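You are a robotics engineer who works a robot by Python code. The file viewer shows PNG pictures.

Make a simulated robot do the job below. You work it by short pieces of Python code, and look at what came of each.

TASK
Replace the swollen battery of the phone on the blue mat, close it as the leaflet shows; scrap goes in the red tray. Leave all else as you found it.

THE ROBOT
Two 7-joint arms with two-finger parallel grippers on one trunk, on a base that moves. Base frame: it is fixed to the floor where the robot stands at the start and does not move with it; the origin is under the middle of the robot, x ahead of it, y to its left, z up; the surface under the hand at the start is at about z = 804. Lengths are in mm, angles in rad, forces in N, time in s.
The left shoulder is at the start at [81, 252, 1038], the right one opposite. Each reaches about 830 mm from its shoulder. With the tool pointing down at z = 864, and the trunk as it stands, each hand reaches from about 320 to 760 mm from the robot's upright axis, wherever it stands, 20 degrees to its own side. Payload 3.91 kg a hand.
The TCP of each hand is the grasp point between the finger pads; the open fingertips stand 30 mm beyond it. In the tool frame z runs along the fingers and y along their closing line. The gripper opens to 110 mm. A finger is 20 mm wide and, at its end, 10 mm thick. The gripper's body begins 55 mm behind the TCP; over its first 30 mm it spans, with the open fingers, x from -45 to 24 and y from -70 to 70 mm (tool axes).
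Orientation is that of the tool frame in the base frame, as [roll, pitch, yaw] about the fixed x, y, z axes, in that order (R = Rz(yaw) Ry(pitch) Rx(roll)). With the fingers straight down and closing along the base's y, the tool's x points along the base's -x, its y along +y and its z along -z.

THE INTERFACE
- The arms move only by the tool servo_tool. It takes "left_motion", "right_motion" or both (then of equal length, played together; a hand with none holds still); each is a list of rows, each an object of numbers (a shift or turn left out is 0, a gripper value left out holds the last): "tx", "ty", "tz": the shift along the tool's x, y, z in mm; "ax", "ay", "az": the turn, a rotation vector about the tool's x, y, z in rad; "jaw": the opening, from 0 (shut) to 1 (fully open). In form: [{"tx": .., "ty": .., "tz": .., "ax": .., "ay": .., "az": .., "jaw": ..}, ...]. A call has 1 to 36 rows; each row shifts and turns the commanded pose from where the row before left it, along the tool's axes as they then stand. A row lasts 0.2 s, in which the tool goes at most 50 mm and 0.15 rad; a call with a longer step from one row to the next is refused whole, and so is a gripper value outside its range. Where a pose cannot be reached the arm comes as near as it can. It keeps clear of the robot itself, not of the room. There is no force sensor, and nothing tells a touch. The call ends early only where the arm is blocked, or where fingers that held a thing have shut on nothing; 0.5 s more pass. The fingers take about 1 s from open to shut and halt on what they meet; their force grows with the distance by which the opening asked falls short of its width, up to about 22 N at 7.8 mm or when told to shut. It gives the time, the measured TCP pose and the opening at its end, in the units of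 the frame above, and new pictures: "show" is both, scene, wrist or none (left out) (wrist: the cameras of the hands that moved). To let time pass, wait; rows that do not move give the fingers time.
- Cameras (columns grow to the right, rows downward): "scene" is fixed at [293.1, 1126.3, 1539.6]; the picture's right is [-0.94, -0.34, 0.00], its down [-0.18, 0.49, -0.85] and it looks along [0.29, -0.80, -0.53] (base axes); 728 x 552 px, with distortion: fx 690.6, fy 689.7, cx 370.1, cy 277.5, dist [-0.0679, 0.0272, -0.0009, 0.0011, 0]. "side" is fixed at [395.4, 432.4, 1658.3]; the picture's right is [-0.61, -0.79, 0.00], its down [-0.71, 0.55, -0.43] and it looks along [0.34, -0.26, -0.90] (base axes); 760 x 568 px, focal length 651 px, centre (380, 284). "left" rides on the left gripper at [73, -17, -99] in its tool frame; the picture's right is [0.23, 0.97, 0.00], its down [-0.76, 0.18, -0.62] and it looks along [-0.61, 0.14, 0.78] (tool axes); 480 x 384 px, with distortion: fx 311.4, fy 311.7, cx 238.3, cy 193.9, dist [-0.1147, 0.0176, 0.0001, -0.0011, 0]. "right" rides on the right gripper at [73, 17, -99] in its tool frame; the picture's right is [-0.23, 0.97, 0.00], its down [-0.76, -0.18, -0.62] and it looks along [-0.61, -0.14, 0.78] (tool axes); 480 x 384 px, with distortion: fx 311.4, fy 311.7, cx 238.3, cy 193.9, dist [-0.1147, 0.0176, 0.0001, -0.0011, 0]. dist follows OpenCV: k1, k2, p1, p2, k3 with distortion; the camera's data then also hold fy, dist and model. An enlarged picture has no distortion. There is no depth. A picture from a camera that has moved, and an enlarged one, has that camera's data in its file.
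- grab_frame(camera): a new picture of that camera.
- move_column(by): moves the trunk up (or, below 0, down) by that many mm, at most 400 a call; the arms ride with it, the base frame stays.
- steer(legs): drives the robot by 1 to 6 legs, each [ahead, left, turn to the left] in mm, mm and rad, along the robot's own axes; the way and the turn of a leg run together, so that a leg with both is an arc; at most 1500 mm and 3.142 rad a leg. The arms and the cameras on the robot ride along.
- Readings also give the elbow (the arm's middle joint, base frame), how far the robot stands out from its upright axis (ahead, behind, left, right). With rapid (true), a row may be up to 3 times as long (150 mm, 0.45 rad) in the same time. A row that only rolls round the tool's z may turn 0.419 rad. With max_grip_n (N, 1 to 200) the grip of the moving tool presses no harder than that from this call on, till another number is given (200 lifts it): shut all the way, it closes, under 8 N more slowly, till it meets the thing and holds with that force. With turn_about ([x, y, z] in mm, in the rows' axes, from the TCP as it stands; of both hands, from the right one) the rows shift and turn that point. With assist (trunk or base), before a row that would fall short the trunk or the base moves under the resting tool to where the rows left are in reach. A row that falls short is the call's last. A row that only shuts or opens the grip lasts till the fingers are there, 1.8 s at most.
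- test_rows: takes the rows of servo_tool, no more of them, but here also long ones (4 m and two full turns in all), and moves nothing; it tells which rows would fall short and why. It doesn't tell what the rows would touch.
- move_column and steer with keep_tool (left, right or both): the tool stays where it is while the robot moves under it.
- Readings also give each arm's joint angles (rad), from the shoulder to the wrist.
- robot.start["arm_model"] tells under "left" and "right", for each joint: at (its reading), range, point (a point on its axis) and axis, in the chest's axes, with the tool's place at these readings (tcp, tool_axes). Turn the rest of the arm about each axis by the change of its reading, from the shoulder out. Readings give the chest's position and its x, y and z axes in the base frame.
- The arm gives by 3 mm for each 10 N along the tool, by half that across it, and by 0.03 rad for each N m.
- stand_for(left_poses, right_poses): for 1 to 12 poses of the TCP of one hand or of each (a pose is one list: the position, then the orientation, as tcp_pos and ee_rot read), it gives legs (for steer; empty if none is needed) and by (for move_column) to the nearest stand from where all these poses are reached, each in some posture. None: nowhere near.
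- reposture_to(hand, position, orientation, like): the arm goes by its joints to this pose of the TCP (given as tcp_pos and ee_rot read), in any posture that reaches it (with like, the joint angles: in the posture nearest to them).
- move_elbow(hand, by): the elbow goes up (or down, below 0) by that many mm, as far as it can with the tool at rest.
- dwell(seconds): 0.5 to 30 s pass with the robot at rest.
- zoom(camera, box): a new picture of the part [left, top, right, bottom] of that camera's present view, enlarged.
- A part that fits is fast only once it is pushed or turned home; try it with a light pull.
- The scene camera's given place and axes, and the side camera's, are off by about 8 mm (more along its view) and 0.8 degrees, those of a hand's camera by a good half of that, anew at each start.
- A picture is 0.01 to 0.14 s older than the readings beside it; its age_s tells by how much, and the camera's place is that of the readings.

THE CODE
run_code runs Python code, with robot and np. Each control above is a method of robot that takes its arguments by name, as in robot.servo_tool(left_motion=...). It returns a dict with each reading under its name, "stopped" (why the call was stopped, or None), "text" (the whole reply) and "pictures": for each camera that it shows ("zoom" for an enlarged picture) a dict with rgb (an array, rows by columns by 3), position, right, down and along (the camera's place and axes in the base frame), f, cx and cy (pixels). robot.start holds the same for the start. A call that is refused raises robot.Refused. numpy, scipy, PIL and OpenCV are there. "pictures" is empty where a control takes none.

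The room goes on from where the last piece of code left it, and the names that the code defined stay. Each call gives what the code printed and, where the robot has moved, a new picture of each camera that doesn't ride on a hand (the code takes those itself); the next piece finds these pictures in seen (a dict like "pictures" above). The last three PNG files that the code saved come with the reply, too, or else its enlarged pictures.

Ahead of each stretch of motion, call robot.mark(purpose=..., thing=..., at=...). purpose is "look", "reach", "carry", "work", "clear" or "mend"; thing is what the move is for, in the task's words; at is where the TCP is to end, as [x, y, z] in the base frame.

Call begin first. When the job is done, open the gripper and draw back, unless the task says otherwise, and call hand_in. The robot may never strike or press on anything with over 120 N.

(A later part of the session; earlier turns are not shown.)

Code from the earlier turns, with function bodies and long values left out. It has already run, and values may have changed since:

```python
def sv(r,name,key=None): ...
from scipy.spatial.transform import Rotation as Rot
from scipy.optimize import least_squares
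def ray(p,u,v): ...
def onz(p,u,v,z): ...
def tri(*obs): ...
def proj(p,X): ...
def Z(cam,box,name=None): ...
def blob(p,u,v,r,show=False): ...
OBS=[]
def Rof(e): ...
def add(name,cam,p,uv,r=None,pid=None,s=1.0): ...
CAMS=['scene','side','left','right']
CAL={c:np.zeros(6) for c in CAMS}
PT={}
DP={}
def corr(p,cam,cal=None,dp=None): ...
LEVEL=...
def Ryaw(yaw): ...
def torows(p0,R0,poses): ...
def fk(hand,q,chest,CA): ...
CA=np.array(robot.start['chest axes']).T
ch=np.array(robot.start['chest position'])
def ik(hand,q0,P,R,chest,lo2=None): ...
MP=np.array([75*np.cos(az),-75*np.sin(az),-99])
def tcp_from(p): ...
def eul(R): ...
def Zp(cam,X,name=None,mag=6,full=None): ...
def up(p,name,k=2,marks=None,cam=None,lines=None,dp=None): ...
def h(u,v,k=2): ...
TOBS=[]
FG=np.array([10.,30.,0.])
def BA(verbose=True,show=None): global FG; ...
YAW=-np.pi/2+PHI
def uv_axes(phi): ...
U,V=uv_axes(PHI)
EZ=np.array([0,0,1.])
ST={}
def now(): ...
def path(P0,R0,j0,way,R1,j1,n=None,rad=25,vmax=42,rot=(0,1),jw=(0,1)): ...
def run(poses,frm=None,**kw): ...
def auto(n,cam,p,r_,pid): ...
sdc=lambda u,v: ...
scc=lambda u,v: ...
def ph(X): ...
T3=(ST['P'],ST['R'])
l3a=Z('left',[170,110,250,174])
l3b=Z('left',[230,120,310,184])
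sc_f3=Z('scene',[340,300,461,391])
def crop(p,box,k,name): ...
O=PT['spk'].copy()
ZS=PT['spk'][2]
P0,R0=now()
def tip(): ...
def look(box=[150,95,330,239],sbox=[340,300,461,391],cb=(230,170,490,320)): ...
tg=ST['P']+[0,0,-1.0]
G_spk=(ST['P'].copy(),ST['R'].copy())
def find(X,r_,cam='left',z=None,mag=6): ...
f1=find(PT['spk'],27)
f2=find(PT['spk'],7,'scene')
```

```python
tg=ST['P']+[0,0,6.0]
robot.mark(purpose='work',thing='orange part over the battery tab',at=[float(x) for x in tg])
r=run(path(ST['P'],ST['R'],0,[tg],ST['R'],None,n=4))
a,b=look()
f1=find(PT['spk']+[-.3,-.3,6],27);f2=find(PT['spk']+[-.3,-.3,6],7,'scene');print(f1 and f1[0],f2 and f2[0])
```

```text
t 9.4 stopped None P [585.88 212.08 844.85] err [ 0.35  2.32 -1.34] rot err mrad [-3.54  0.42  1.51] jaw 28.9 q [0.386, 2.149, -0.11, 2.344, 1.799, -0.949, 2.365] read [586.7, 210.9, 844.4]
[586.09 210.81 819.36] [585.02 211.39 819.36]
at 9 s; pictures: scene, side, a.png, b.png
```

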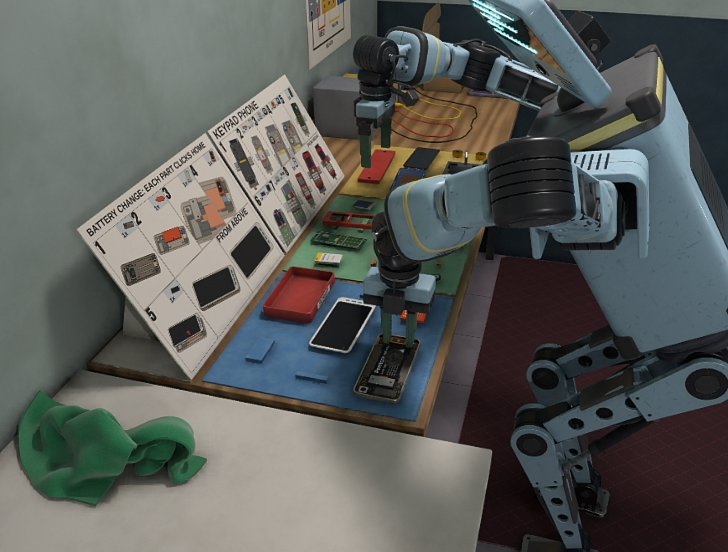

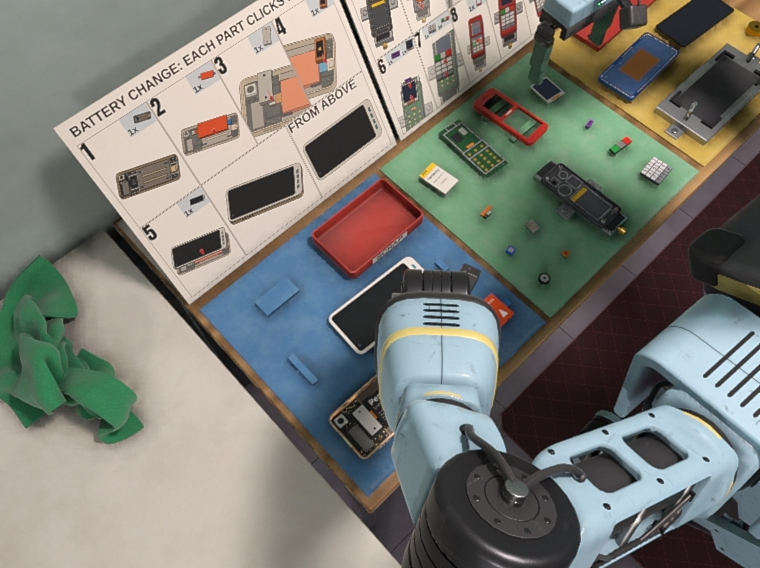

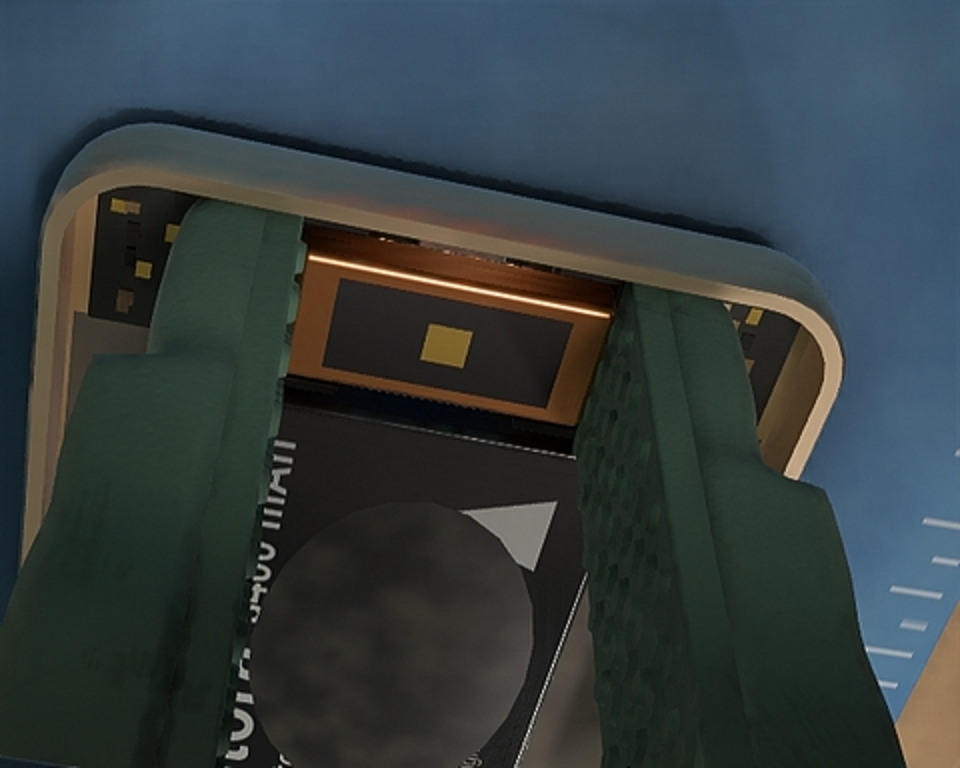

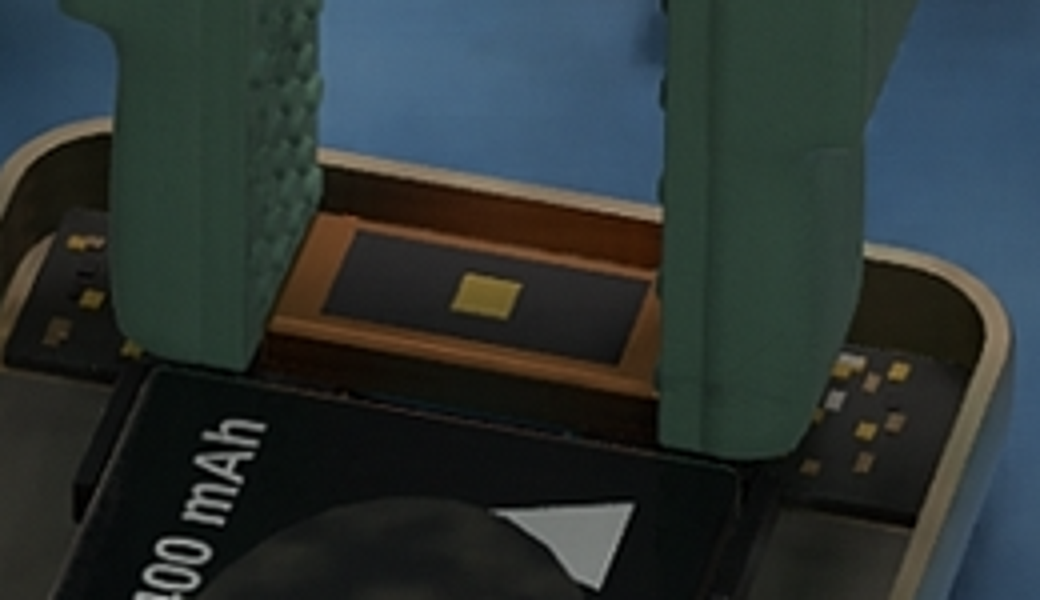

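```python
tg=ST['P']-[0,0,5.6]
robot.mark(purpose='work',thing='phone',at=[float(x) for x in G_spk[0]])
r=run(path(ST['P'],ST['R'],0,[tg],ST['R'],None,n=3))
f1=find(PT['spk'],27);f2=find(PT['spk'],7,'scene');print(f1[0],f2[0],tri(f1[1],f2[1]))
print(r['text'])
def Rt(yaw,tilt): # tilt>0: wrist leans toward +v
    return Rot.from_rotvec(-tilt*U).as_matrix()@Ryaw(yaw)
def holdpose(v,yaw,tilt,z=813.7):
    R=Rt(yaw,tilt);e=min([R@[s*10,0,30] for s in(1,-1)],key=lambda a:a[2]);return O+v*V+z*EZ-e,R
def pl(P,R): return [float(x) for x in P]+[float(x) for x in Rot.from_matrix(R).as_euler('xyz')]
Y1,Y2=YAW,YAW+np.pi
PL=dict(spk=[586,210,840],srest=[693,85,845],bat=[582,262,838],tray=[803,138,840],nb=[586,100,844],cov=[579,315,840],crest=[690,339,845],scr=[693,190,843])
opts={'o2':({'hold':holdpose(112,Y1,.75),**{k:(np.array(PL[k]),Ryaw(Y1)) for k in('cov','crest','scr','bat')}},{'hold':holdpose(18,Y1,-.7),**{k:(np.array(PL[k]),Ryaw(Y1)) for k in('spk','srest','bat','tray','nb')}}),
'o1':({'hold':holdpose(120,Y2,.45),**{k:(np.array(PL[k]),Ryaw(Y2)) for k in('cov','crest','scr','bat','tray','nb','srest')}},{'hold':holdpose(18,Y2,-.87),**{k:(np.array(PL[k]),Ryaw(Y2)) for k in('spk','srest')}})}
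for k,(L,R_) in opts.items():
    print(k,robot.stand_for(left_poses=[pl(*x) for x in L.values()],right_poses=[pl(*x) for x in R_.values()])['text'])
    for st in ([[225,-70,0],[225,-20,0]] if k=='o1' else [[225,30,0],[225,90,0]]):
        print(' stand',st)
        for n,(P,R) in L.items():
            q,e,el=ik('left',np.array([0.37,2.15,-.1,2.3,1.8,-.94,2.3 if k=='o2' else -.8]),P,R,ch+st,[1.6,2.565]);print('   L',n,q,round(e,1),el)
        for n,(P,R) in R_.items():
            q,e,el=ik('right',np.array([2.386,0.197,-1.433,1.328]+([1.75,-1.8,0] if k=='o2' else [-1.39,1.8,0])),P,R,ch+st);print('   R',n,q,round(e,1),el)
Z('scene',[330,20,450,180],'a.png');Z('scene',[330,160,480,350],'b.png');Z('side',[500,0,680,110],'c.png')
```

```text
t 10.3 stopped None P [587.17 210.16 840.  ] err [ 1.29 -1.92  0.75] rot err mrad [ 5.11 -0.56 -3.25] jaw 28.9 q [0.358, 2.15, -0.099, 2.344, 1.782, -0.939, 2.381] read [587.8, 211.3, 839.7]
[587.18 209.66 813.36] [585.97 208.56 813.36] (array([586.54, 209.21, 813.73]), [0.7409633856355655, 0.7409633856357034])
time_s: 10.3
left_tcp_pos: [587.8, 211.3, 839.7]
left_ee_rot: [3.139, 0.0, -1.505]
left_opening: 28.9
left_joint angles: [0.358, 2.15, -0.099, 2.344, 1.782, -0.939, 2.381]
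left_elbow: [383.0, 359.8, 1208.0]
right_tcp_pos: [779.1, -200.5, 1001.9]
right_ee_rot: [3.141, 0.0, 3.138]
right_opening: 110.2
right_joint angles: [2.386, 0.197, -1.433, 1.328, -1.393, 1.799, -1.976]
right_elbow: [632.1, -463.1, 1114.9]
left joints allow a turn about the tool's z of: [5.411, -0.873]
trunk travel left (down, up): [-299.0, 215.0]
robot x, y, heading: [231.0, -169.0, -0.001]
stands out: [596.0, 316.0, 613.0, 358.0]
chest position: [294.9, -172.4, 1050.2]
chest axes: [[0.8326, -0.0029, -0.5539], [0.0035, 1.0, 0.0001], [0.5539, -0.002, 0.8326]]
o2 legs: [[75.0, 225.0, 0.0], [0.0, 0.0, 0.262]]
by: 0.0
 stand [225, 30, 0]
   L hold [ 0.72  1.78 -0.47  2.26  2.31 -0.82  1.83] 0.0 [ 323.2   609.51 1097.2 ]
   L cov [ 0.06  2.37  0.27  2.44  1.78 -0.82  2.75] 0.0 [ 451.88  507.96 1234.66]
   L crest [-0.17  2.35  0.48  2.03  1.93 -0.98  2.45] 0.0 [ 490.    509.18 1197.23]
   L scr [-0.7   2.47  1.2   1.99  1.71 -1.31  2.9 ] 0.0 [ 574.54  465.09 1107.65]
   L bat [-0.16  2.39  0.58  2.44  1.73 -0.93  2.97] 0.0 [ 494.86  497.28 1207.8 ]
   R hold [ 1.87  0.05 -1.47  1.86  1.22 -1.03  0.16] 0.0 [ 625.47 -210.32  947.71]
   R spk [ 2.2  -0.3  -1.64  1.46  1.62 -1.5   0.12] 0.0 [ 613.37  -96.8  1050.86]
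   R srest [ 2.24  0.07 -1.68  1.57  1.66 -1.47 -0.15] 0.0 [ 637.38 -217.32 1063.61]
   R bat [ 2.12 -0.4  -1.57  1.32  1.53 -1.53  0.08] 13.8 [ 598.58  -65.33 1027.07]
   R tray [ 2.16 -0.26 -1.62  0.77  1.61 -1.54 -0.61] 0.0 [ 618.44 -109.37 1038.49]
   R nb [ 2.26  0.03 -1.67  1.87  1.64 -1.45  0.2 ] 0.0 [ 636.29 -202.49 1069.67]
 stand [225, 90, 0]
   L hold [ 0.15  1.81  0.11  2.37  2.19 -0.66  2.06] 0.0 [ 366.42  663.49 1100.61]
   L cov [-0.18  2.39  0.62  2.44  1.72 -0.95  3.  ] 0.0 [ 498.48  555.55 1205.87]
   L crest [-0.33  2.38  0.72  2.04  1.86 -1.07  2.65] 0.0 [ 520.87  555.1  1176.32]
   L scr [-1.    2.56  1.57  1.95  1.55 -1.54  3.  ] 9.1 [ 599.66  497.24 1034.29]
   L bat [-0.23  2.56  0.69  2.37  1.85 -0.86  3.  ] 12.7 [ 530.55  506.3  1220.82]
   R hold [ 1.83  0.23 -1.43  2.03  1.22 -1.07  0.13] 0.0 [ 618.86 -209.19  936.2 ]
   R spk [ 2.23 -0.12 -1.66  1.7   1.63 -1.46  0.18] 0.0 [ 630.38  -93.93 1061.03]
   R srest [ 2.25  0.25 -1.69  1.73  1.64 -1.46 -0.16] 0.0 [ 632.97 -216.26 1065.79]
   R bat [ 2.2  -0.27 -1.64  1.51  1.62 -1.49  0.15] 0.0 [ 616.2   -43.97 1050.78]
   R tray [ 2.19 -0.04 -1.66  1.06  1.64 -1.51 -0.54] 0.0 [ 635.58 -120.84 1047.04]
   R nb [ 2.27  0.21 -1.68  2.05  1.63 -1.44  0.19] 0.0 [ 634.34 -202.52 1071.99]
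o1 legs: [[0.0, 225.0, 0.0]]
by: 0.0
 stand [225, -70, 0]
   L hold [ 1.09  1.83 -0.74  2.15  2.09 -1.09 -1.27] 0.0 [ 292.3   507.97 1106.88]
   L cov [ 0.38  2.07 -0.08  2.34  1.74 -1.02 -0.75] 0.0 [ 365.93  474.37 1186.46]
   L crest [-0.09  2.1   0.4   1.92  1.86 -1.13 -0.95] 0.0 [ 436.36  463.21 1159.56]
   L scr [-0.36  2.34  0.75  2.03  1.83 -1.1  -0.52] 0.0 [ 516.53  406.2  1164.88]
   L bat [ 0.15  2.16  0.17  2.4   1.73 -0.97 -0.55] 0.0 [ 410.78  455.4  1196.99]
   L tray [-0.83  2.51  1.31  1.54  1.7  -1.41 -0.62] 0.0 [ 587.6   354.29 1075.93]
   L nb [-0.51  2.4   1.05  2.38  1.67 -1.19  0.03] 0.0 [ 546.48  385.43 1144.69]
   L srest [-0.73  2.48  1.25  1.99  1.69 -1.35 -0.23] 0.0 [ 577.32  363.78 1099.72]
   R hold [ 1.9  -0.16 -1.56  1.59 -1.94  0.76  0.15] 0.0 [ 617.26 -241.38  955.11]
   R spk [ 2.12 -0.4  -1.57  1.3  -1.63  1.41  0.07] 48.6 [ 598.57 -165.33 1026.82]
   R srest [ 2.22 -0.24 -1.66  1.19 -1.48  1.5  -0.21] 0.0 [ 619.73 -214.22 1055.08]
 stand [225, -20, 0]
   L hold [ 0.79  1.83 -0.44  2.26  2.05 -0.99 -1.1 ] 0.0 [ 316.31  555.87 1116.25]
   L cov [ 0.18  2.15  0.15  2.4   1.73 -0.98 -0.56] 0.0 [ 405.05  507.3  1197.45]
   L crest [-0.15  2.18  0.48  1.99  1.87 -1.09 -0.8 ] 0.0 [ 460.83  495.26 1170.43]
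   L scr [-0.52  2.39  0.98  2.02  1.77 -1.19 -0.37] 0.0 [ 545.36  438.81 1140.6 ]
   L bat [-0.02  2.26  0.39  2.43  1.72 -0.95 -0.35] 0.0 [ 453.09  480.81 1203.45]
   L tray [-1.    2.56  1.57  1.56  1.55 -1.53 -0.52] 9.4 [ 599.65  387.24 1033.64]
   L nb [-0.78  2.51  1.35  2.32  1.62 -1.38  0.16] 0.0 [ 585.86  403.69 1089.41]
   L srest [-0.99  2.56  1.57  1.94  1.56 -1.55 -0.14] 5.5 [ 599.68  387.24 1036.2 ]
   R hold [ 1.87 -0.01 -1.54  1.77 -1.98  0.79  0.17] 0.0 [ 623.38 -240.46  945.31]
   R spk [ 2.13 -0.4  -1.57  1.31 -1.61  1.53  0.07] 12.2 [ 598.66 -115.33 1029.38]
   R srest [ 2.24 -0.08 -1.69  1.4  -1.46  1.47 -0.16] 0.0 [ 632.56 -216.36 1063.81]
at 10 s; pictures: scene, side, a.png, b.png, c.png
```

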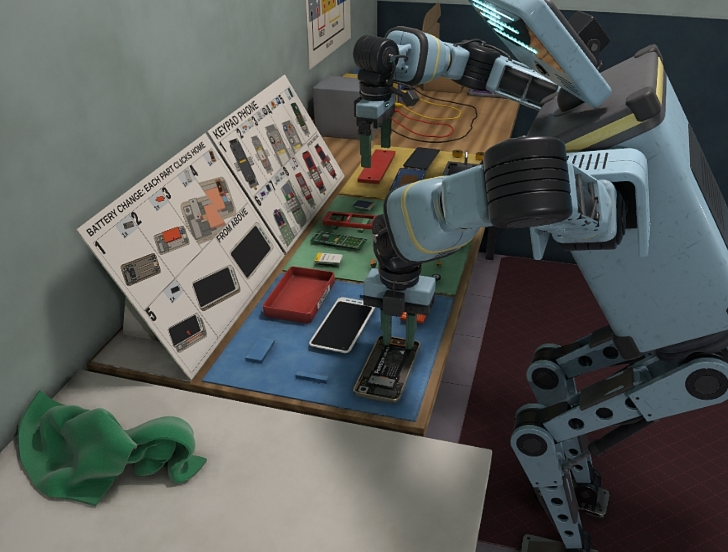

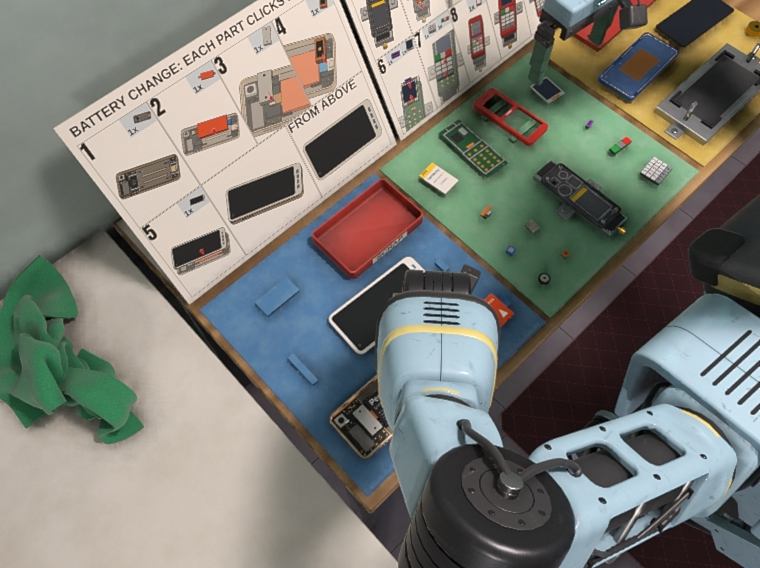

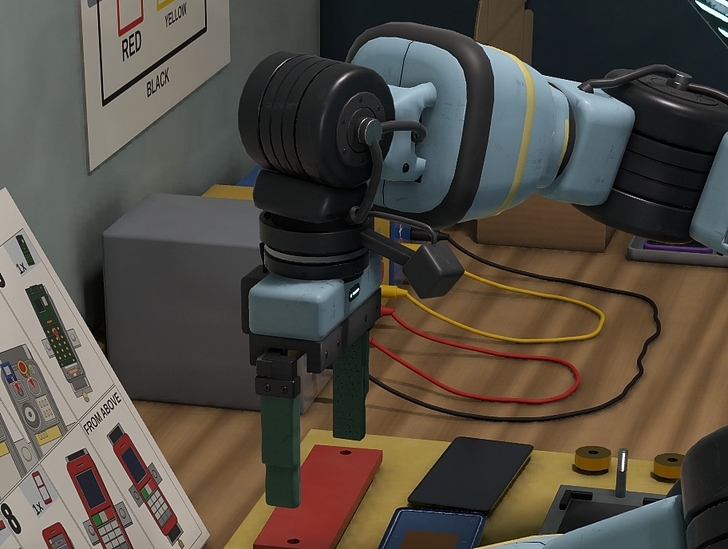

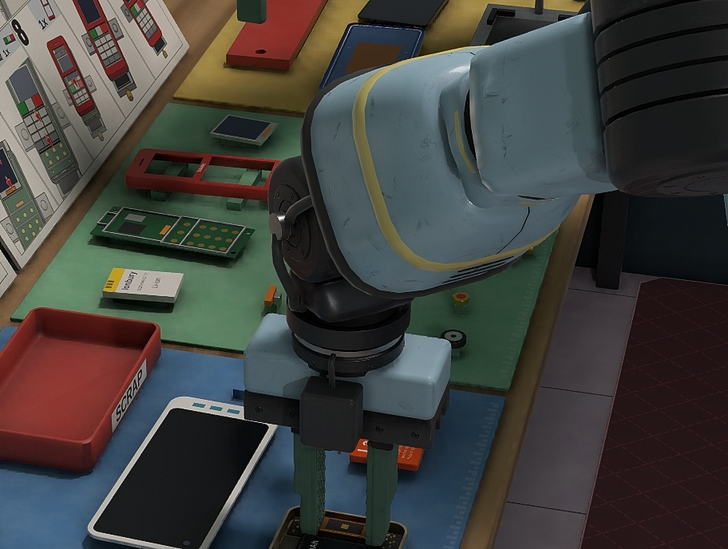

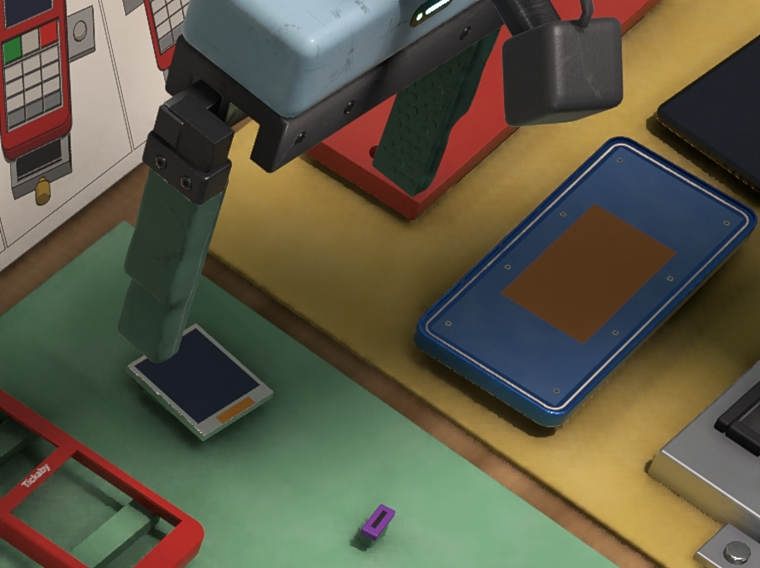

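```python
for i in range(3):
    P,R=now();print(P,eul(R))
    f1=find(PT['spk'],27);f2=find(PT['spk'],7,'scene');print(f1[0],f2[0],tri(f1[1],f2[1]))
print('dot',find(PT['dot'],20)[0],PT['dot'])
for n in('hole1','hole2'): print(n,find(PT[n],6,'scene')[0],find(PT[n],6,'side')[0],PT[n])
ch2=np.array([295.,-172.,1049.8])
for q in ([0.684, 2.037, 0.208, 1.96, 2.119, -1.656, 0.442],[0.492, 2.152, -0.126, 2.34, 1.876, -1.018, 2.313],[0.384, 2.152, -0.108, 2.342, 1.792, -0.946, 2.37],[0.372, 2.149, -0.108, 2.344, 1.789, -0.942, 2.372],[0.367, 2.149, -0.108, 2.344, 1.782, -0.939, 2.375],[0.386, 2.149, -0.11, 2.344, 1.799, -0.949, 2.365],[0.358, 2.15, -0.099, 2.344, 1.782, -0.939, 2.381]):
    P,R,_=fk('left',q,ch2,CA);print(P,eul(R))
```

```text
[587.17 210.16 840.  ] [-0.0016, -0.0003, -1.5074]
[587.18 209.66 813.36] [585.97 208.56 813.36] (array([586.54, 209.21, 813.73]), [0.7417721106278751, 0.7417721106280487])
[587.17 210.16 840.  ] [-0.0016, -0.0003, -1.5074]
[587.18 209.66 813.36] [585.97 208.56 813.36] (array([586.54, 209.21, 813.73]), [0.740825077446717, 0.7408250774464198])
[587.17 210.16 840.  ] [-0.0016, -0.0003, -1.5074]
[587.18 209.66 813.36] [585.97 208.56 813.36] (array([586.54, 209.21, 813.73]), [0.7405050782757755, 0.7405050782754076])
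dot [668.61 258.67 815.61] [667.91 258.21 815.61]
hole1 [594.06 314.67 813.23] [594.09 314.66 813.23] [594.05 315.61 813.23]
hole2 [564.32 312.84 813.16] [564.3  312.8  813.16] [564.28 313.68 813.16]
[ 612.8   267.58 1048.48] [0.0006, 0.0024, -3.1402]
[584.6  215.79 871.6 ] [0.0005, -0.0029, -1.5012]
[587.58 213.64 845.77] [0.0068, 0.0016, -1.5023]
[585.4  212.54 841.94] [-0.0019, -0.0021, -1.503]
[585.56 212.95 840.57] [-0.0008, -0.0, -1.5041]
[585.64 212.62 845.35] [-0.0003, -0.0034, -1.5031]
[585.93 211.55 840.15] [-0.0022, -0.0, -1.5031]
at 10 s; pictures: 136_zoom.png, 138_zoom.png, 140_zoom.png
```

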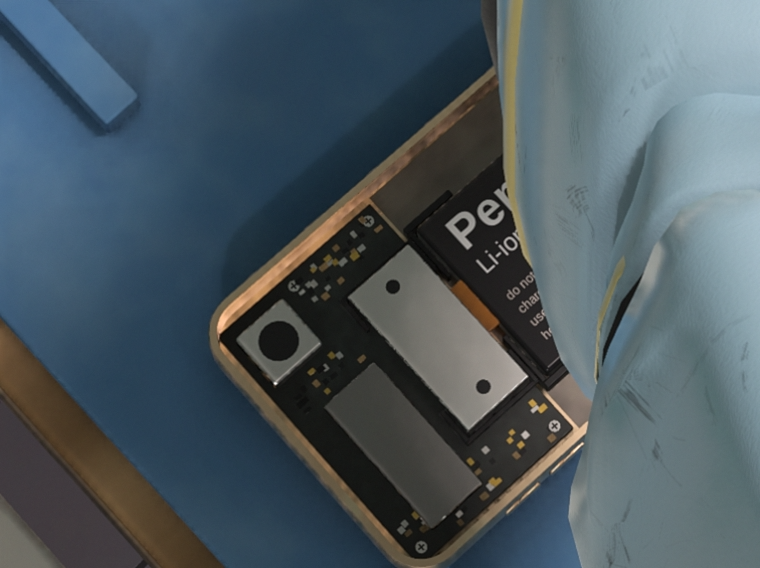

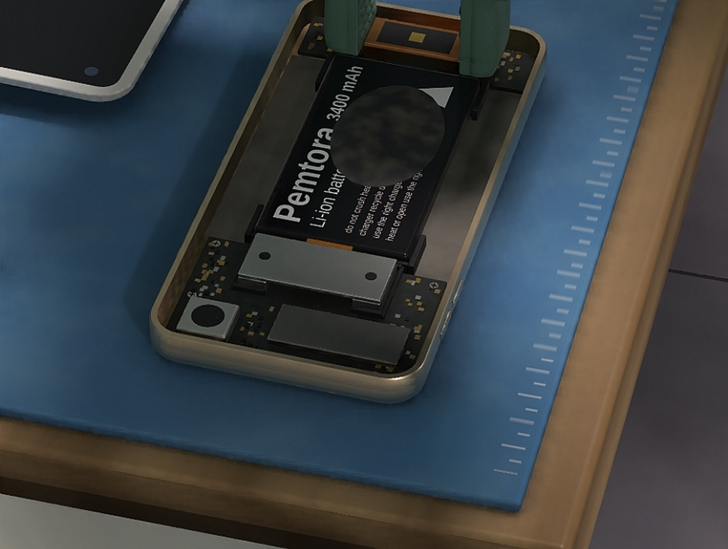

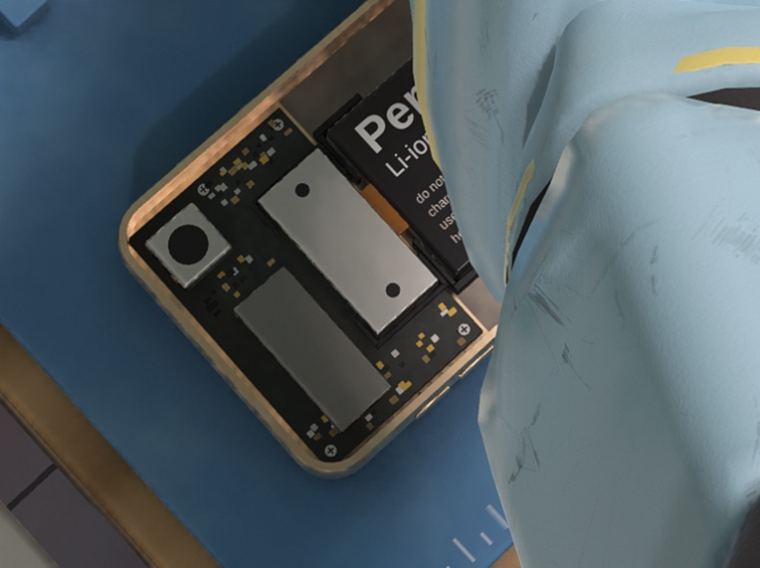

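```python
import inspect,time
PS=np.array([.7,.7,.7,.002,.002,.002])
def BA(verbose=True,show=None):
    from collections import Counter
    global FG
    cnt=Counter(o[0] for o in OBS);names=[n for n in cnt if cnt[n]>=2]
    obs=[o for o in OBS if o[0] in names]
    pids=sorted({o[6] for o in obs if o[6]}|{o[7] for o in TOBS})
    for n in names:
        if n not in PT: PT[n]=tri(*[(corr(o[2],o[1]),o[3],o[4]) for o in obs if o[0]==n])[0]
    x0=np.r_[np.concatenate([CAL[c] for c in CAMS]),np.concatenate([DP.get(i,np.zeros(6)) for i in pids]),np.concatenate([PT[n] for n in names]),FG]
    grp={}
    for i,o in enumerate(obs): grp.setdefault(id(o[2]),[]).append(i)
    def un(x):
        cal={c:x[6*i:6*i+6] for i,c in enumerate(CAMS)};k=24
        dp={p:x[k+6*i:k+6*i+6] for i,p in enumerate(pids)};k+=6*len(pids)
        return cal,dp,{n:x[k+3*i:k+3*i+3] for i,n in enumerate(names)}
    def f(x):
        cal,dp,P=un(x);res=np.zeros((len(obs),2));fg=x[-3:]
        for ii in grp.values():
            o=obs[ii[0]];q=corr(o[2],o[1],cal,dp.get(o[6]))
            res[ii]=(proj(q,[P[obs[i][0]] for i in ii])-[obs[i][3:5] for i in ii])/np.array([obs[i][5] for i in ii])[:,None]
        r=[res.ravel()]
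        for sx,y,cam,p,u,v,s,pid,(TP,TR) in TOBS:
            X=TP+TR@[sx*fg[0],y+np.sign(y)*fg[2],fg[1]]
            if cam in('scene','side'):
                C=TP+TR@(MP*([1,-1,1] if pid[0]=='R' else 1));X=X+dp[pid][:3]+np.cross(dp[pid][3:],X-C)
            r.append((proj(corr(p,cam,cal),X)[0]-[u,v])/s)
        for c in CAMS:
            s=1 if c in('scene','side') else 0.55
            r.append(cal[c]/(np.array([5,5,8,.008,.008,.008])*s))
        for p in pids: r.append(dp[p]/PS)
        r.append((fg-[10,30,0])/[.5,.2,.2])
        for L in LEVEL:
            z=np.array([P[n][2] for n in L if n in P])
            if len(z): r.append((z-z.mean())/0.05)
        return np.concatenate(r)
    s=least_squares(f,x0,x_scale='jac',loss='soft_l1',f_scale=2,max_nfev=15)
    cal,dp,P=un(s.x);CAL.update(cal);DP.update(dp);PT.update(P);FG=s.x[-3:]
    ff=f(s.x);res=ff[:2*len(obs)].reshape(-1,2)
    sd=np.sqrt(np.diag(np.linalg.pinv(s.jac.T@s.jac)));_,_,SP=un(sd)
    if verbose:
        print('rms',np.sqrt((res**2).mean()),'FG',FG,'tool res',ff[2*len(obs):2*len(obs)+2*len(TOBS)])
        for c in CAMS: print(c,CAL[c][:3],np.degrees(CAL[c][3:]))
        for p in pids: print(p,DP[p][:3],DP[p][3:]*1000)
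        for n in names:
            if show is None or n in show: print(n,PT[n],SP[n])
        for o,r in zip(obs,res):
            if np.abs(r).max()>2.5: print('  out',o[0],o[1],o[6],r)
BA()
for a_,b_ in(('hole1','hole2'),('btn1','btn4'),('screwA','screwB'),('sp1','sp4'),('sp1','sp2')): print(a_,np.linalg.norm(PT[a_]-PT[b_]))
L,R_=opts['o2'];L.pop('scr');L.pop('bat');R_['bat']=(np.array([583,256,838]),Ryaw(Y1));R_['scr']=(np.array([582,270,880]),Ryaw(Y1));L['covh']=(np.array([579,315,880]),Ryaw(Y1))
for st in ([231,60,0],[200,70,0],[200,90,0]):
    print(' stand',st)
    for n,(P,R) in L.items():
        q,e,el=ik('left',np.array([0.37,2.15,-.1,2.3,1.8,-.94,2.3]),P,R,ch+st,[1.6,2.565]);print('   L',n,q,round(e,1),el)
    for n,(P,R) in R_.items():
        q,e,el=ik('right',np.array([2.386,0.197,-1.433,1.328,1.75,-1.8,0]),P,R,ch+st);print('   R',n,q,round(e,1),el)
```

```text
rms 0.41410815057346795 FG [ 9.71 30.02  0.41] tool res [-0.11  0.1  -0.26  0.49  0.25  0.28 -0.22  1.58  0.21 -0.68 -2.05  0.31  0.49 -0.45 -0.42 -0.52  0.04 -0.01 -0.26 -0.68  0.25  0.03  0.06  0.06  0.51 -4.
  0.52  0.48 -0.7   0.02 -0.16 -0.72]
scene [ 3.81 -5.35  8.84] [-0.16 -0.53  0.11]
side [ 0.45 -0.06 -7.05] [ 0.64 -0.04  0.7 ]
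left [ 2.76 -3.53 -6.51] [-0.19 -0.22  0.21]
right [-0.39  3.59 -4.28] [-0.08  0.12 -0.05]
L0 [ 0.06 -0.36  0.08] [-1.22 -0.22 -0.98]
L1 [ 0.3  -0.29  0.13] [ 0.07 -1.01  0.35]
L2 [-0.26  0.9  -0.63] [ 0.54 -0.02  0.11]
L3 [-0.13  0.03  0.07] [ 0.31  0.65 -1.18]
R0 [ 0.08 -0.05  0.2 ] [ 0.14 -0.33  0.41]
hole1 [593.63 315.94 813.06] [0.49 0.51 0.56]
hole2 [563.83 313.94 813.05] [0.48 0.5  0.56]
cam [599.82 342.8  811.88] [0.52 0.53 0.6 ]
spk [585.72 210.04 813.41] [0.46 0.49 0.53]
screwB [609.98 310.55 808.52] [0.53 0.53 0.62]
screwA [548.16 306.47 808.52] [0.53 0.58 0.62]
b1 [604.4  143.67 817.96] [0.66 0.76 0.67]
b2 [611.35  62.21 817.96] [0.71 0.87 0.67]
b3 [569.05  58.27 817.96] [0.68 0.86 0.67]
b4 [561.67 139.37 817.96] [0.64 0.77 0.67]
tri [578.53  70.45 817.97] [0.56 0.72 0.66]
btn1 [716.   120.72 815.4 ] [0.63 0.69 0.56]
btn2 [704.02 120.28 815.4 ] [0.6  0.67 0.56]
btn3 [692.05 119.83 815.4 ] [0.59 0.66 0.56]
btn4 [680.11 119.37 815.4 ] [0.57 0.65 0.56]
dot [667.7  258.68 815.4 ] [0.51 0.51 0.56]
s1 [703.63  91.02 811.89] [0.68 0.8  0.64]
s2 [704.6   81.65 811.89] [0.69 0.82 0.64]
s3 [683.05  79.71 811.89] [0.66 0.8  0.64]
s4 [682.07  89.09 811.9 ] [0.65 0.78 0.64]
g1 [815.18 336.33 811.89] [0.88 0.78 0.64]
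g2 [820.32 277.25 811.89] [0.87 0.79 0.64]
g3 [791.09 274.59 811.89] [0.82 0.75 0.64]
g4 [785.76 333.67 811.89] [0.81 0.75 0.64]
c1 [716.34 347.66 811.89] [0.69 0.68 0.64]
c2 [717.12 338.2  811.89] [0.69 0.68 0.64]
c3 [664.07 333.29 811.89] [0.61 0.63 0.64]
c4 [663.19 342.57 811.89] [0.62 0.63 0.64]
smd1 [606.51 204.52 808.09] [0.47 0.5  0.56]
smd2 [566.36 204.68 808.03] [0.47 0.49 0.56]
otri [569.17 226.38 811.54] [0.46 0.49 0.56]
bg [561.21 218.04 809.71] [0.5  0.55 0.7 ]
sg [570.01 200.47 808.99] [0.5  0.54 0.72]
sp1 [596.95 205.77 813.39] [0.46 0.49 0.54]
sp2 [596.29 215.74 813.42] [0.46 0.49 0.54]
sp3 [574.44 214.24 813.42] [0.46 0.49 0.54]
sp4 [575.14 204.26 813.4 ] [0.46 0.49 0.54]
hole1 29.867118086687945
btn1 35.919643144426686
screwA 61.95364778365346
sp1 21.860399699433163
sp1 9.983363759110453
 stand [231, 60, 0]
   L hold [ 0.51  1.79 -0.26  2.34  2.26 -0.73  1.93] 0.0 [ 344.21  637.54 1101.31]
   L cov [-0.04  2.38  0.43  2.47  1.74 -0.87  2.89] 0.0 [ 478.08  532.28 1224.63]
   L crest [-0.22  2.37  0.57  2.06  1.9  -1.    2.56] 0.0 [ 507.96  532.53 1192.12]
   L covh [ 0.11  2.39  0.42  2.46  1.93 -0.91  2.77] 0.0 [ 449.15  529.3  1250.25]
   R hold [ 1.85  0.14 -1.45  1.96  1.2  -1.06  0.17] 0.0 [ 629.29 -208.89  940.81]
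   R spk [ 2.22 -0.21 -1.65  1.6   1.63 -1.48  0.17] 0.0 [ 629.02  -94.55 1056.53]
   R srest [ 2.25  0.16 -1.69  1.68  1.65 -1.46 -0.13] 0.0 [ 642.33 -217.98 1065.68]
   R bat [ 2.19 -0.35 -1.63  1.42  1.61 -1.51  0.13] 0.0 [ 612.46  -50.76 1046.49]
   R tray [ 2.18 -0.13 -1.65  0.98  1.63 -1.52 -0.54] 0.0 [ 636.61 -121.68 1044.14]
   R nb [ 2.27  0.11 -1.68  1.98  1.63 -1.44  0.22] 0.0 [ 642.62 -201.11 1071.75]
   R scr [ 2.3  -0.39 -1.6   1.35  1.72 -1.52  0.1 ] 0.0 [ 603.19  -37.83 1080.38]
 stand [200, 70, 0]
   L hold [ 0.05  1.79  0.23  2.26  2.25 -0.74  1.98] 0.0 [ 345.08  644.16 1092.85]
   L cov [-0.14  2.38  0.54  2.36  1.78 -0.92  2.86] 0.0 [ 466.05  538.65 1210.27]
   L crest [-0.35  2.38  0.72  1.94  1.89 -1.08  2.54] 0.0 [ 496.74  537.45 1171.17]
   L covh [-0.    2.39  0.53  2.36  1.93 -0.97  2.76] 0.0 [ 442.03  536.9  1235.15]
   R hold [ 1.85  0.17 -1.42  1.9   1.27 -1.05  0.05] 0.0 [ 597.51 -211.02  941.  ]
   R spk [ 2.22 -0.17 -1.65  1.56  1.63 -1.48  0.08] 0.0 [ 601.65  -97.17 1056.55]
   R srest [ 2.24  0.17 -1.69  1.58  1.65 -1.47 -0.24] 0.0 [ 611.23 -211.33 1063.45]
   R bat [ 2.19 -0.31 -1.63  1.37  1.62 -1.5   0.05] 0.0 [ 586.55  -52.13 1046.89]
   R tray [ 2.17 -0.17 -1.63  0.79  1.62 -1.53 -0.68] 0.0 [ 601.84  -96.03 1039.5 ]
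   R nb [ 2.26  0.16 -1.68  1.92  1.64 -1.45  0.12] 0.0 [ 611.1  -205.55 1070.19]
   R scr [ 2.29 -0.36 -1.6   1.3   1.72 -1.53  0.02] 0.0 [ 577.86  -38.58 1078.72]
 stand [200, 90, 0]
   L hold [-0.11  1.81  0.39  2.29  2.2  -0.7   2.07] 0.0 [ 359.13  661.23 1091.36]
   L cov [-0.22  2.39  0.65  2.36  1.76 -0.97  2.93] 0.0 [ 480.92  554.37 1198.4 ]
   L crest [-0.41  2.39  0.8   1.94  1.86 -1.12  2.6 ] 0.0 [ 506.78  552.39 1162.17]
   L covh [-0.08  2.4   0.64  2.35  1.92 -1.    2.84] 0.0 [ 457.98  551.96 1226.46]
   R hold [ 1.83  0.23 -1.41  1.95  1.28 -1.06  0.04] 0.0 [ 594.17 -210.53  937.76]
   R spk [ 2.23 -0.11 -1.66  1.63  1.64 -1.47  0.1 ] 0.0 [ 606.03  -96.64 1059.63]
   R srest [ 2.25  0.23 -1.69  1.63  1.65 -1.47 -0.24] 0.0 [ 608.98 -210.66 1063.93]
   R bat [ 2.2  -0.25 -1.64  1.46  1.62 -1.49  0.07] 0.0 [ 594.05  -51.7  1050.58]
   R tray [ 2.18 -0.1  -1.64  0.89  1.63 -1.52 -0.65] 0.0 [ 607.46 -100.61 1042.3 ]
   R nb [ 2.26  0.22 -1.69  1.97  1.63 -1.45  0.11] 0.0 [ 609.09 -205.68 1070.45]
   R scr [ 2.3  -0.29 -1.61  1.4   1.72 -1.52  0.05] 0.0 [ 586.28  -38.47 1081.78]
at 10 s; pictures: none, as the robot has not moved
```

```python
P0,R0=now()
hv=np.array([579.,313.,880.])
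robot.mark(purpose='clear',thing='orange part over the battery tab',at=[float(x) for x in P0])
r=run([(P0,R0,37)])
robot.mark(purpose='reach',thing='metal cover',at=[float(x) for x in hv])
r=run(path(P0,R0,37,[P0+[0,0,40],hv],R0,50,n=7,jw=(.25,.9)),frm=(P0,R0))
r=robot.steer(legs=[[0,240,0]],keep_tool='left');print(r['text'])
now();up(ST['pic'],'a.png');r1=sv(robot.grab_frame(camera='right'),'b.png')
```

```text
t 10.8 stopped None P [587.15 209.97 839.8 ] err [-0.02 -0.18 -0.21] rot err mrad [ 0.27 -1.16  0.51] jaw 36.8 q [0.358, 2.15, -0.099, 2.344, 1.78, -0.937, 2.384] read [587.8, 211.1, 839.5]
t 12.9 stopped None P [578.15 312.78 878.69] err [-0.85 -0.22 -1.31] rot err mrad [ 4.31 -0.9   0.21] jaw 50.7 q [0.777, 2.131, -0.487, 2.157, 1.929, -1.077, 1.943] read [579.5, 313.6, 879.9]
time_s: 18.2
left_tcp_pos: [580.9, 310.0, 879.4]
left_ee_rot: [-3.14, 0.005, -1.514]
left_opening: 50.7
left_joint angles: [0.133, 2.484, 0.391, 2.475, 1.97, -0.827, 2.782]
left_elbow: [459.3, 510.8, 1267.0]
right_tcp_pos: [779.9, 36.4, 1001.9]
right_ee_rot: [-3.141, 0.0, 3.132]
right_opening: 110.2
right_joint angles: [2.388, 0.197, -1.431, 1.326, -1.393, 1.799, -1.976]
right_elbow: [632.5, -225.4, 1118.2]
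trunk travel left (down, up): [-299.0, 215.0]
robot x, y, heading: [234.5, 68.3, -0.007]
stands out: [597.0, 316.0, 521.0, 358.0]
chest position: [297.9, 66.7, 1049.7]
chest axes: [[0.8323, -0.0083, -0.5543], [0.0105, 0.9999, 0.0007], [0.5542, -0.0064, 0.8323]]
at 18 s; pictures: scene, side, a.png, b.png
```

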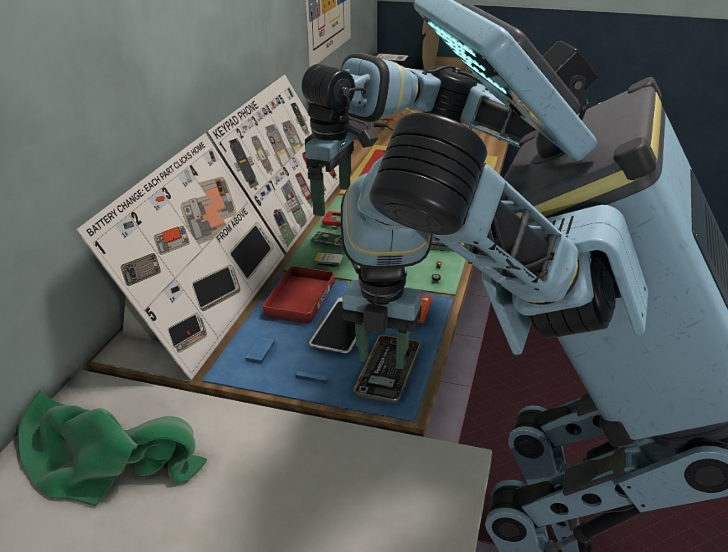

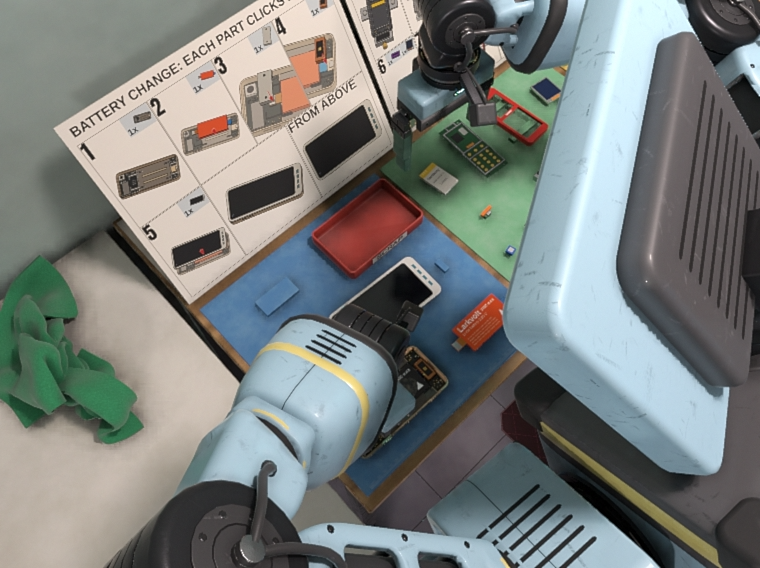

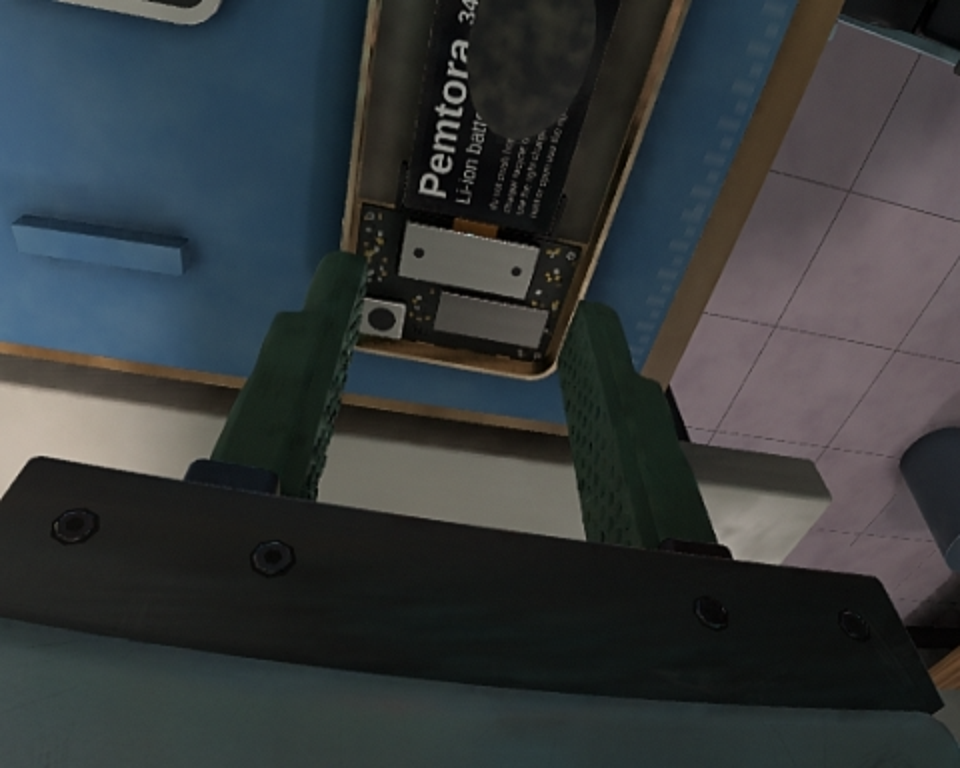

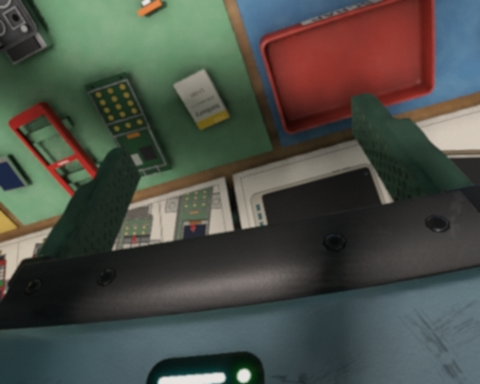

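```python
rA=Z('right',[80,135,160,199]);rB=Z('right',[330,85,410,149]);up(rA,'a.png');up(rB,'b.png')
sc_r1=Z('scene',[270,140,391,231],'c.png')
```

```text
at 18 s; pictures: a.png, b.png, c.png
```

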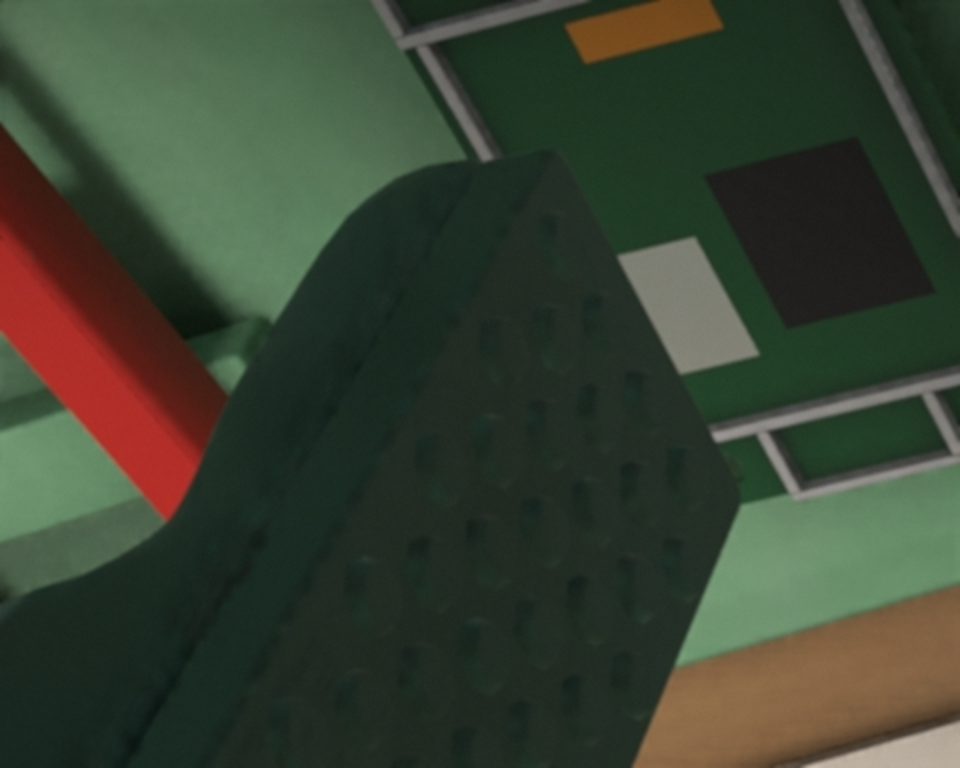

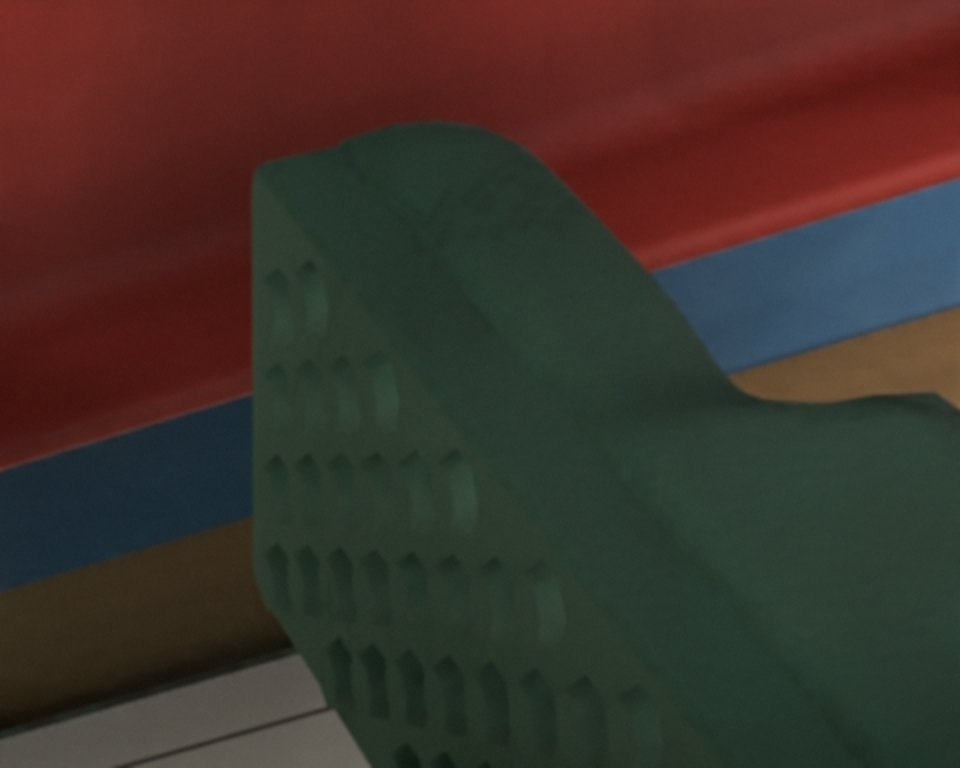

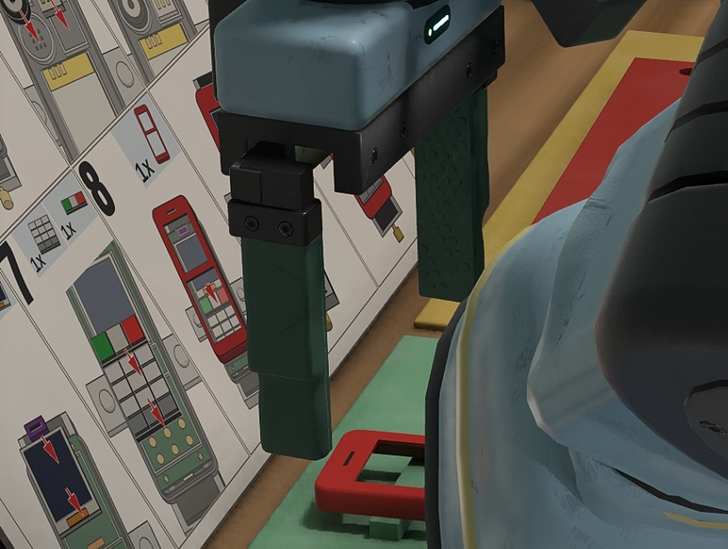

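```python
T4=now();l4a=Z('left',[160,85,250,157]);l4b=Z('left',[220,95,310,167]);up(l4a,'a.png');up(l4b,'b.png')
sc_4=Z('scene',[330,325,451,416]);crop(sc_4,(130,250,490,490),3,'c.png')
l4c=Z('left',[0,80,110,168])
```

```text
at 18 s; pictures: a.png, b.png, c.png
```

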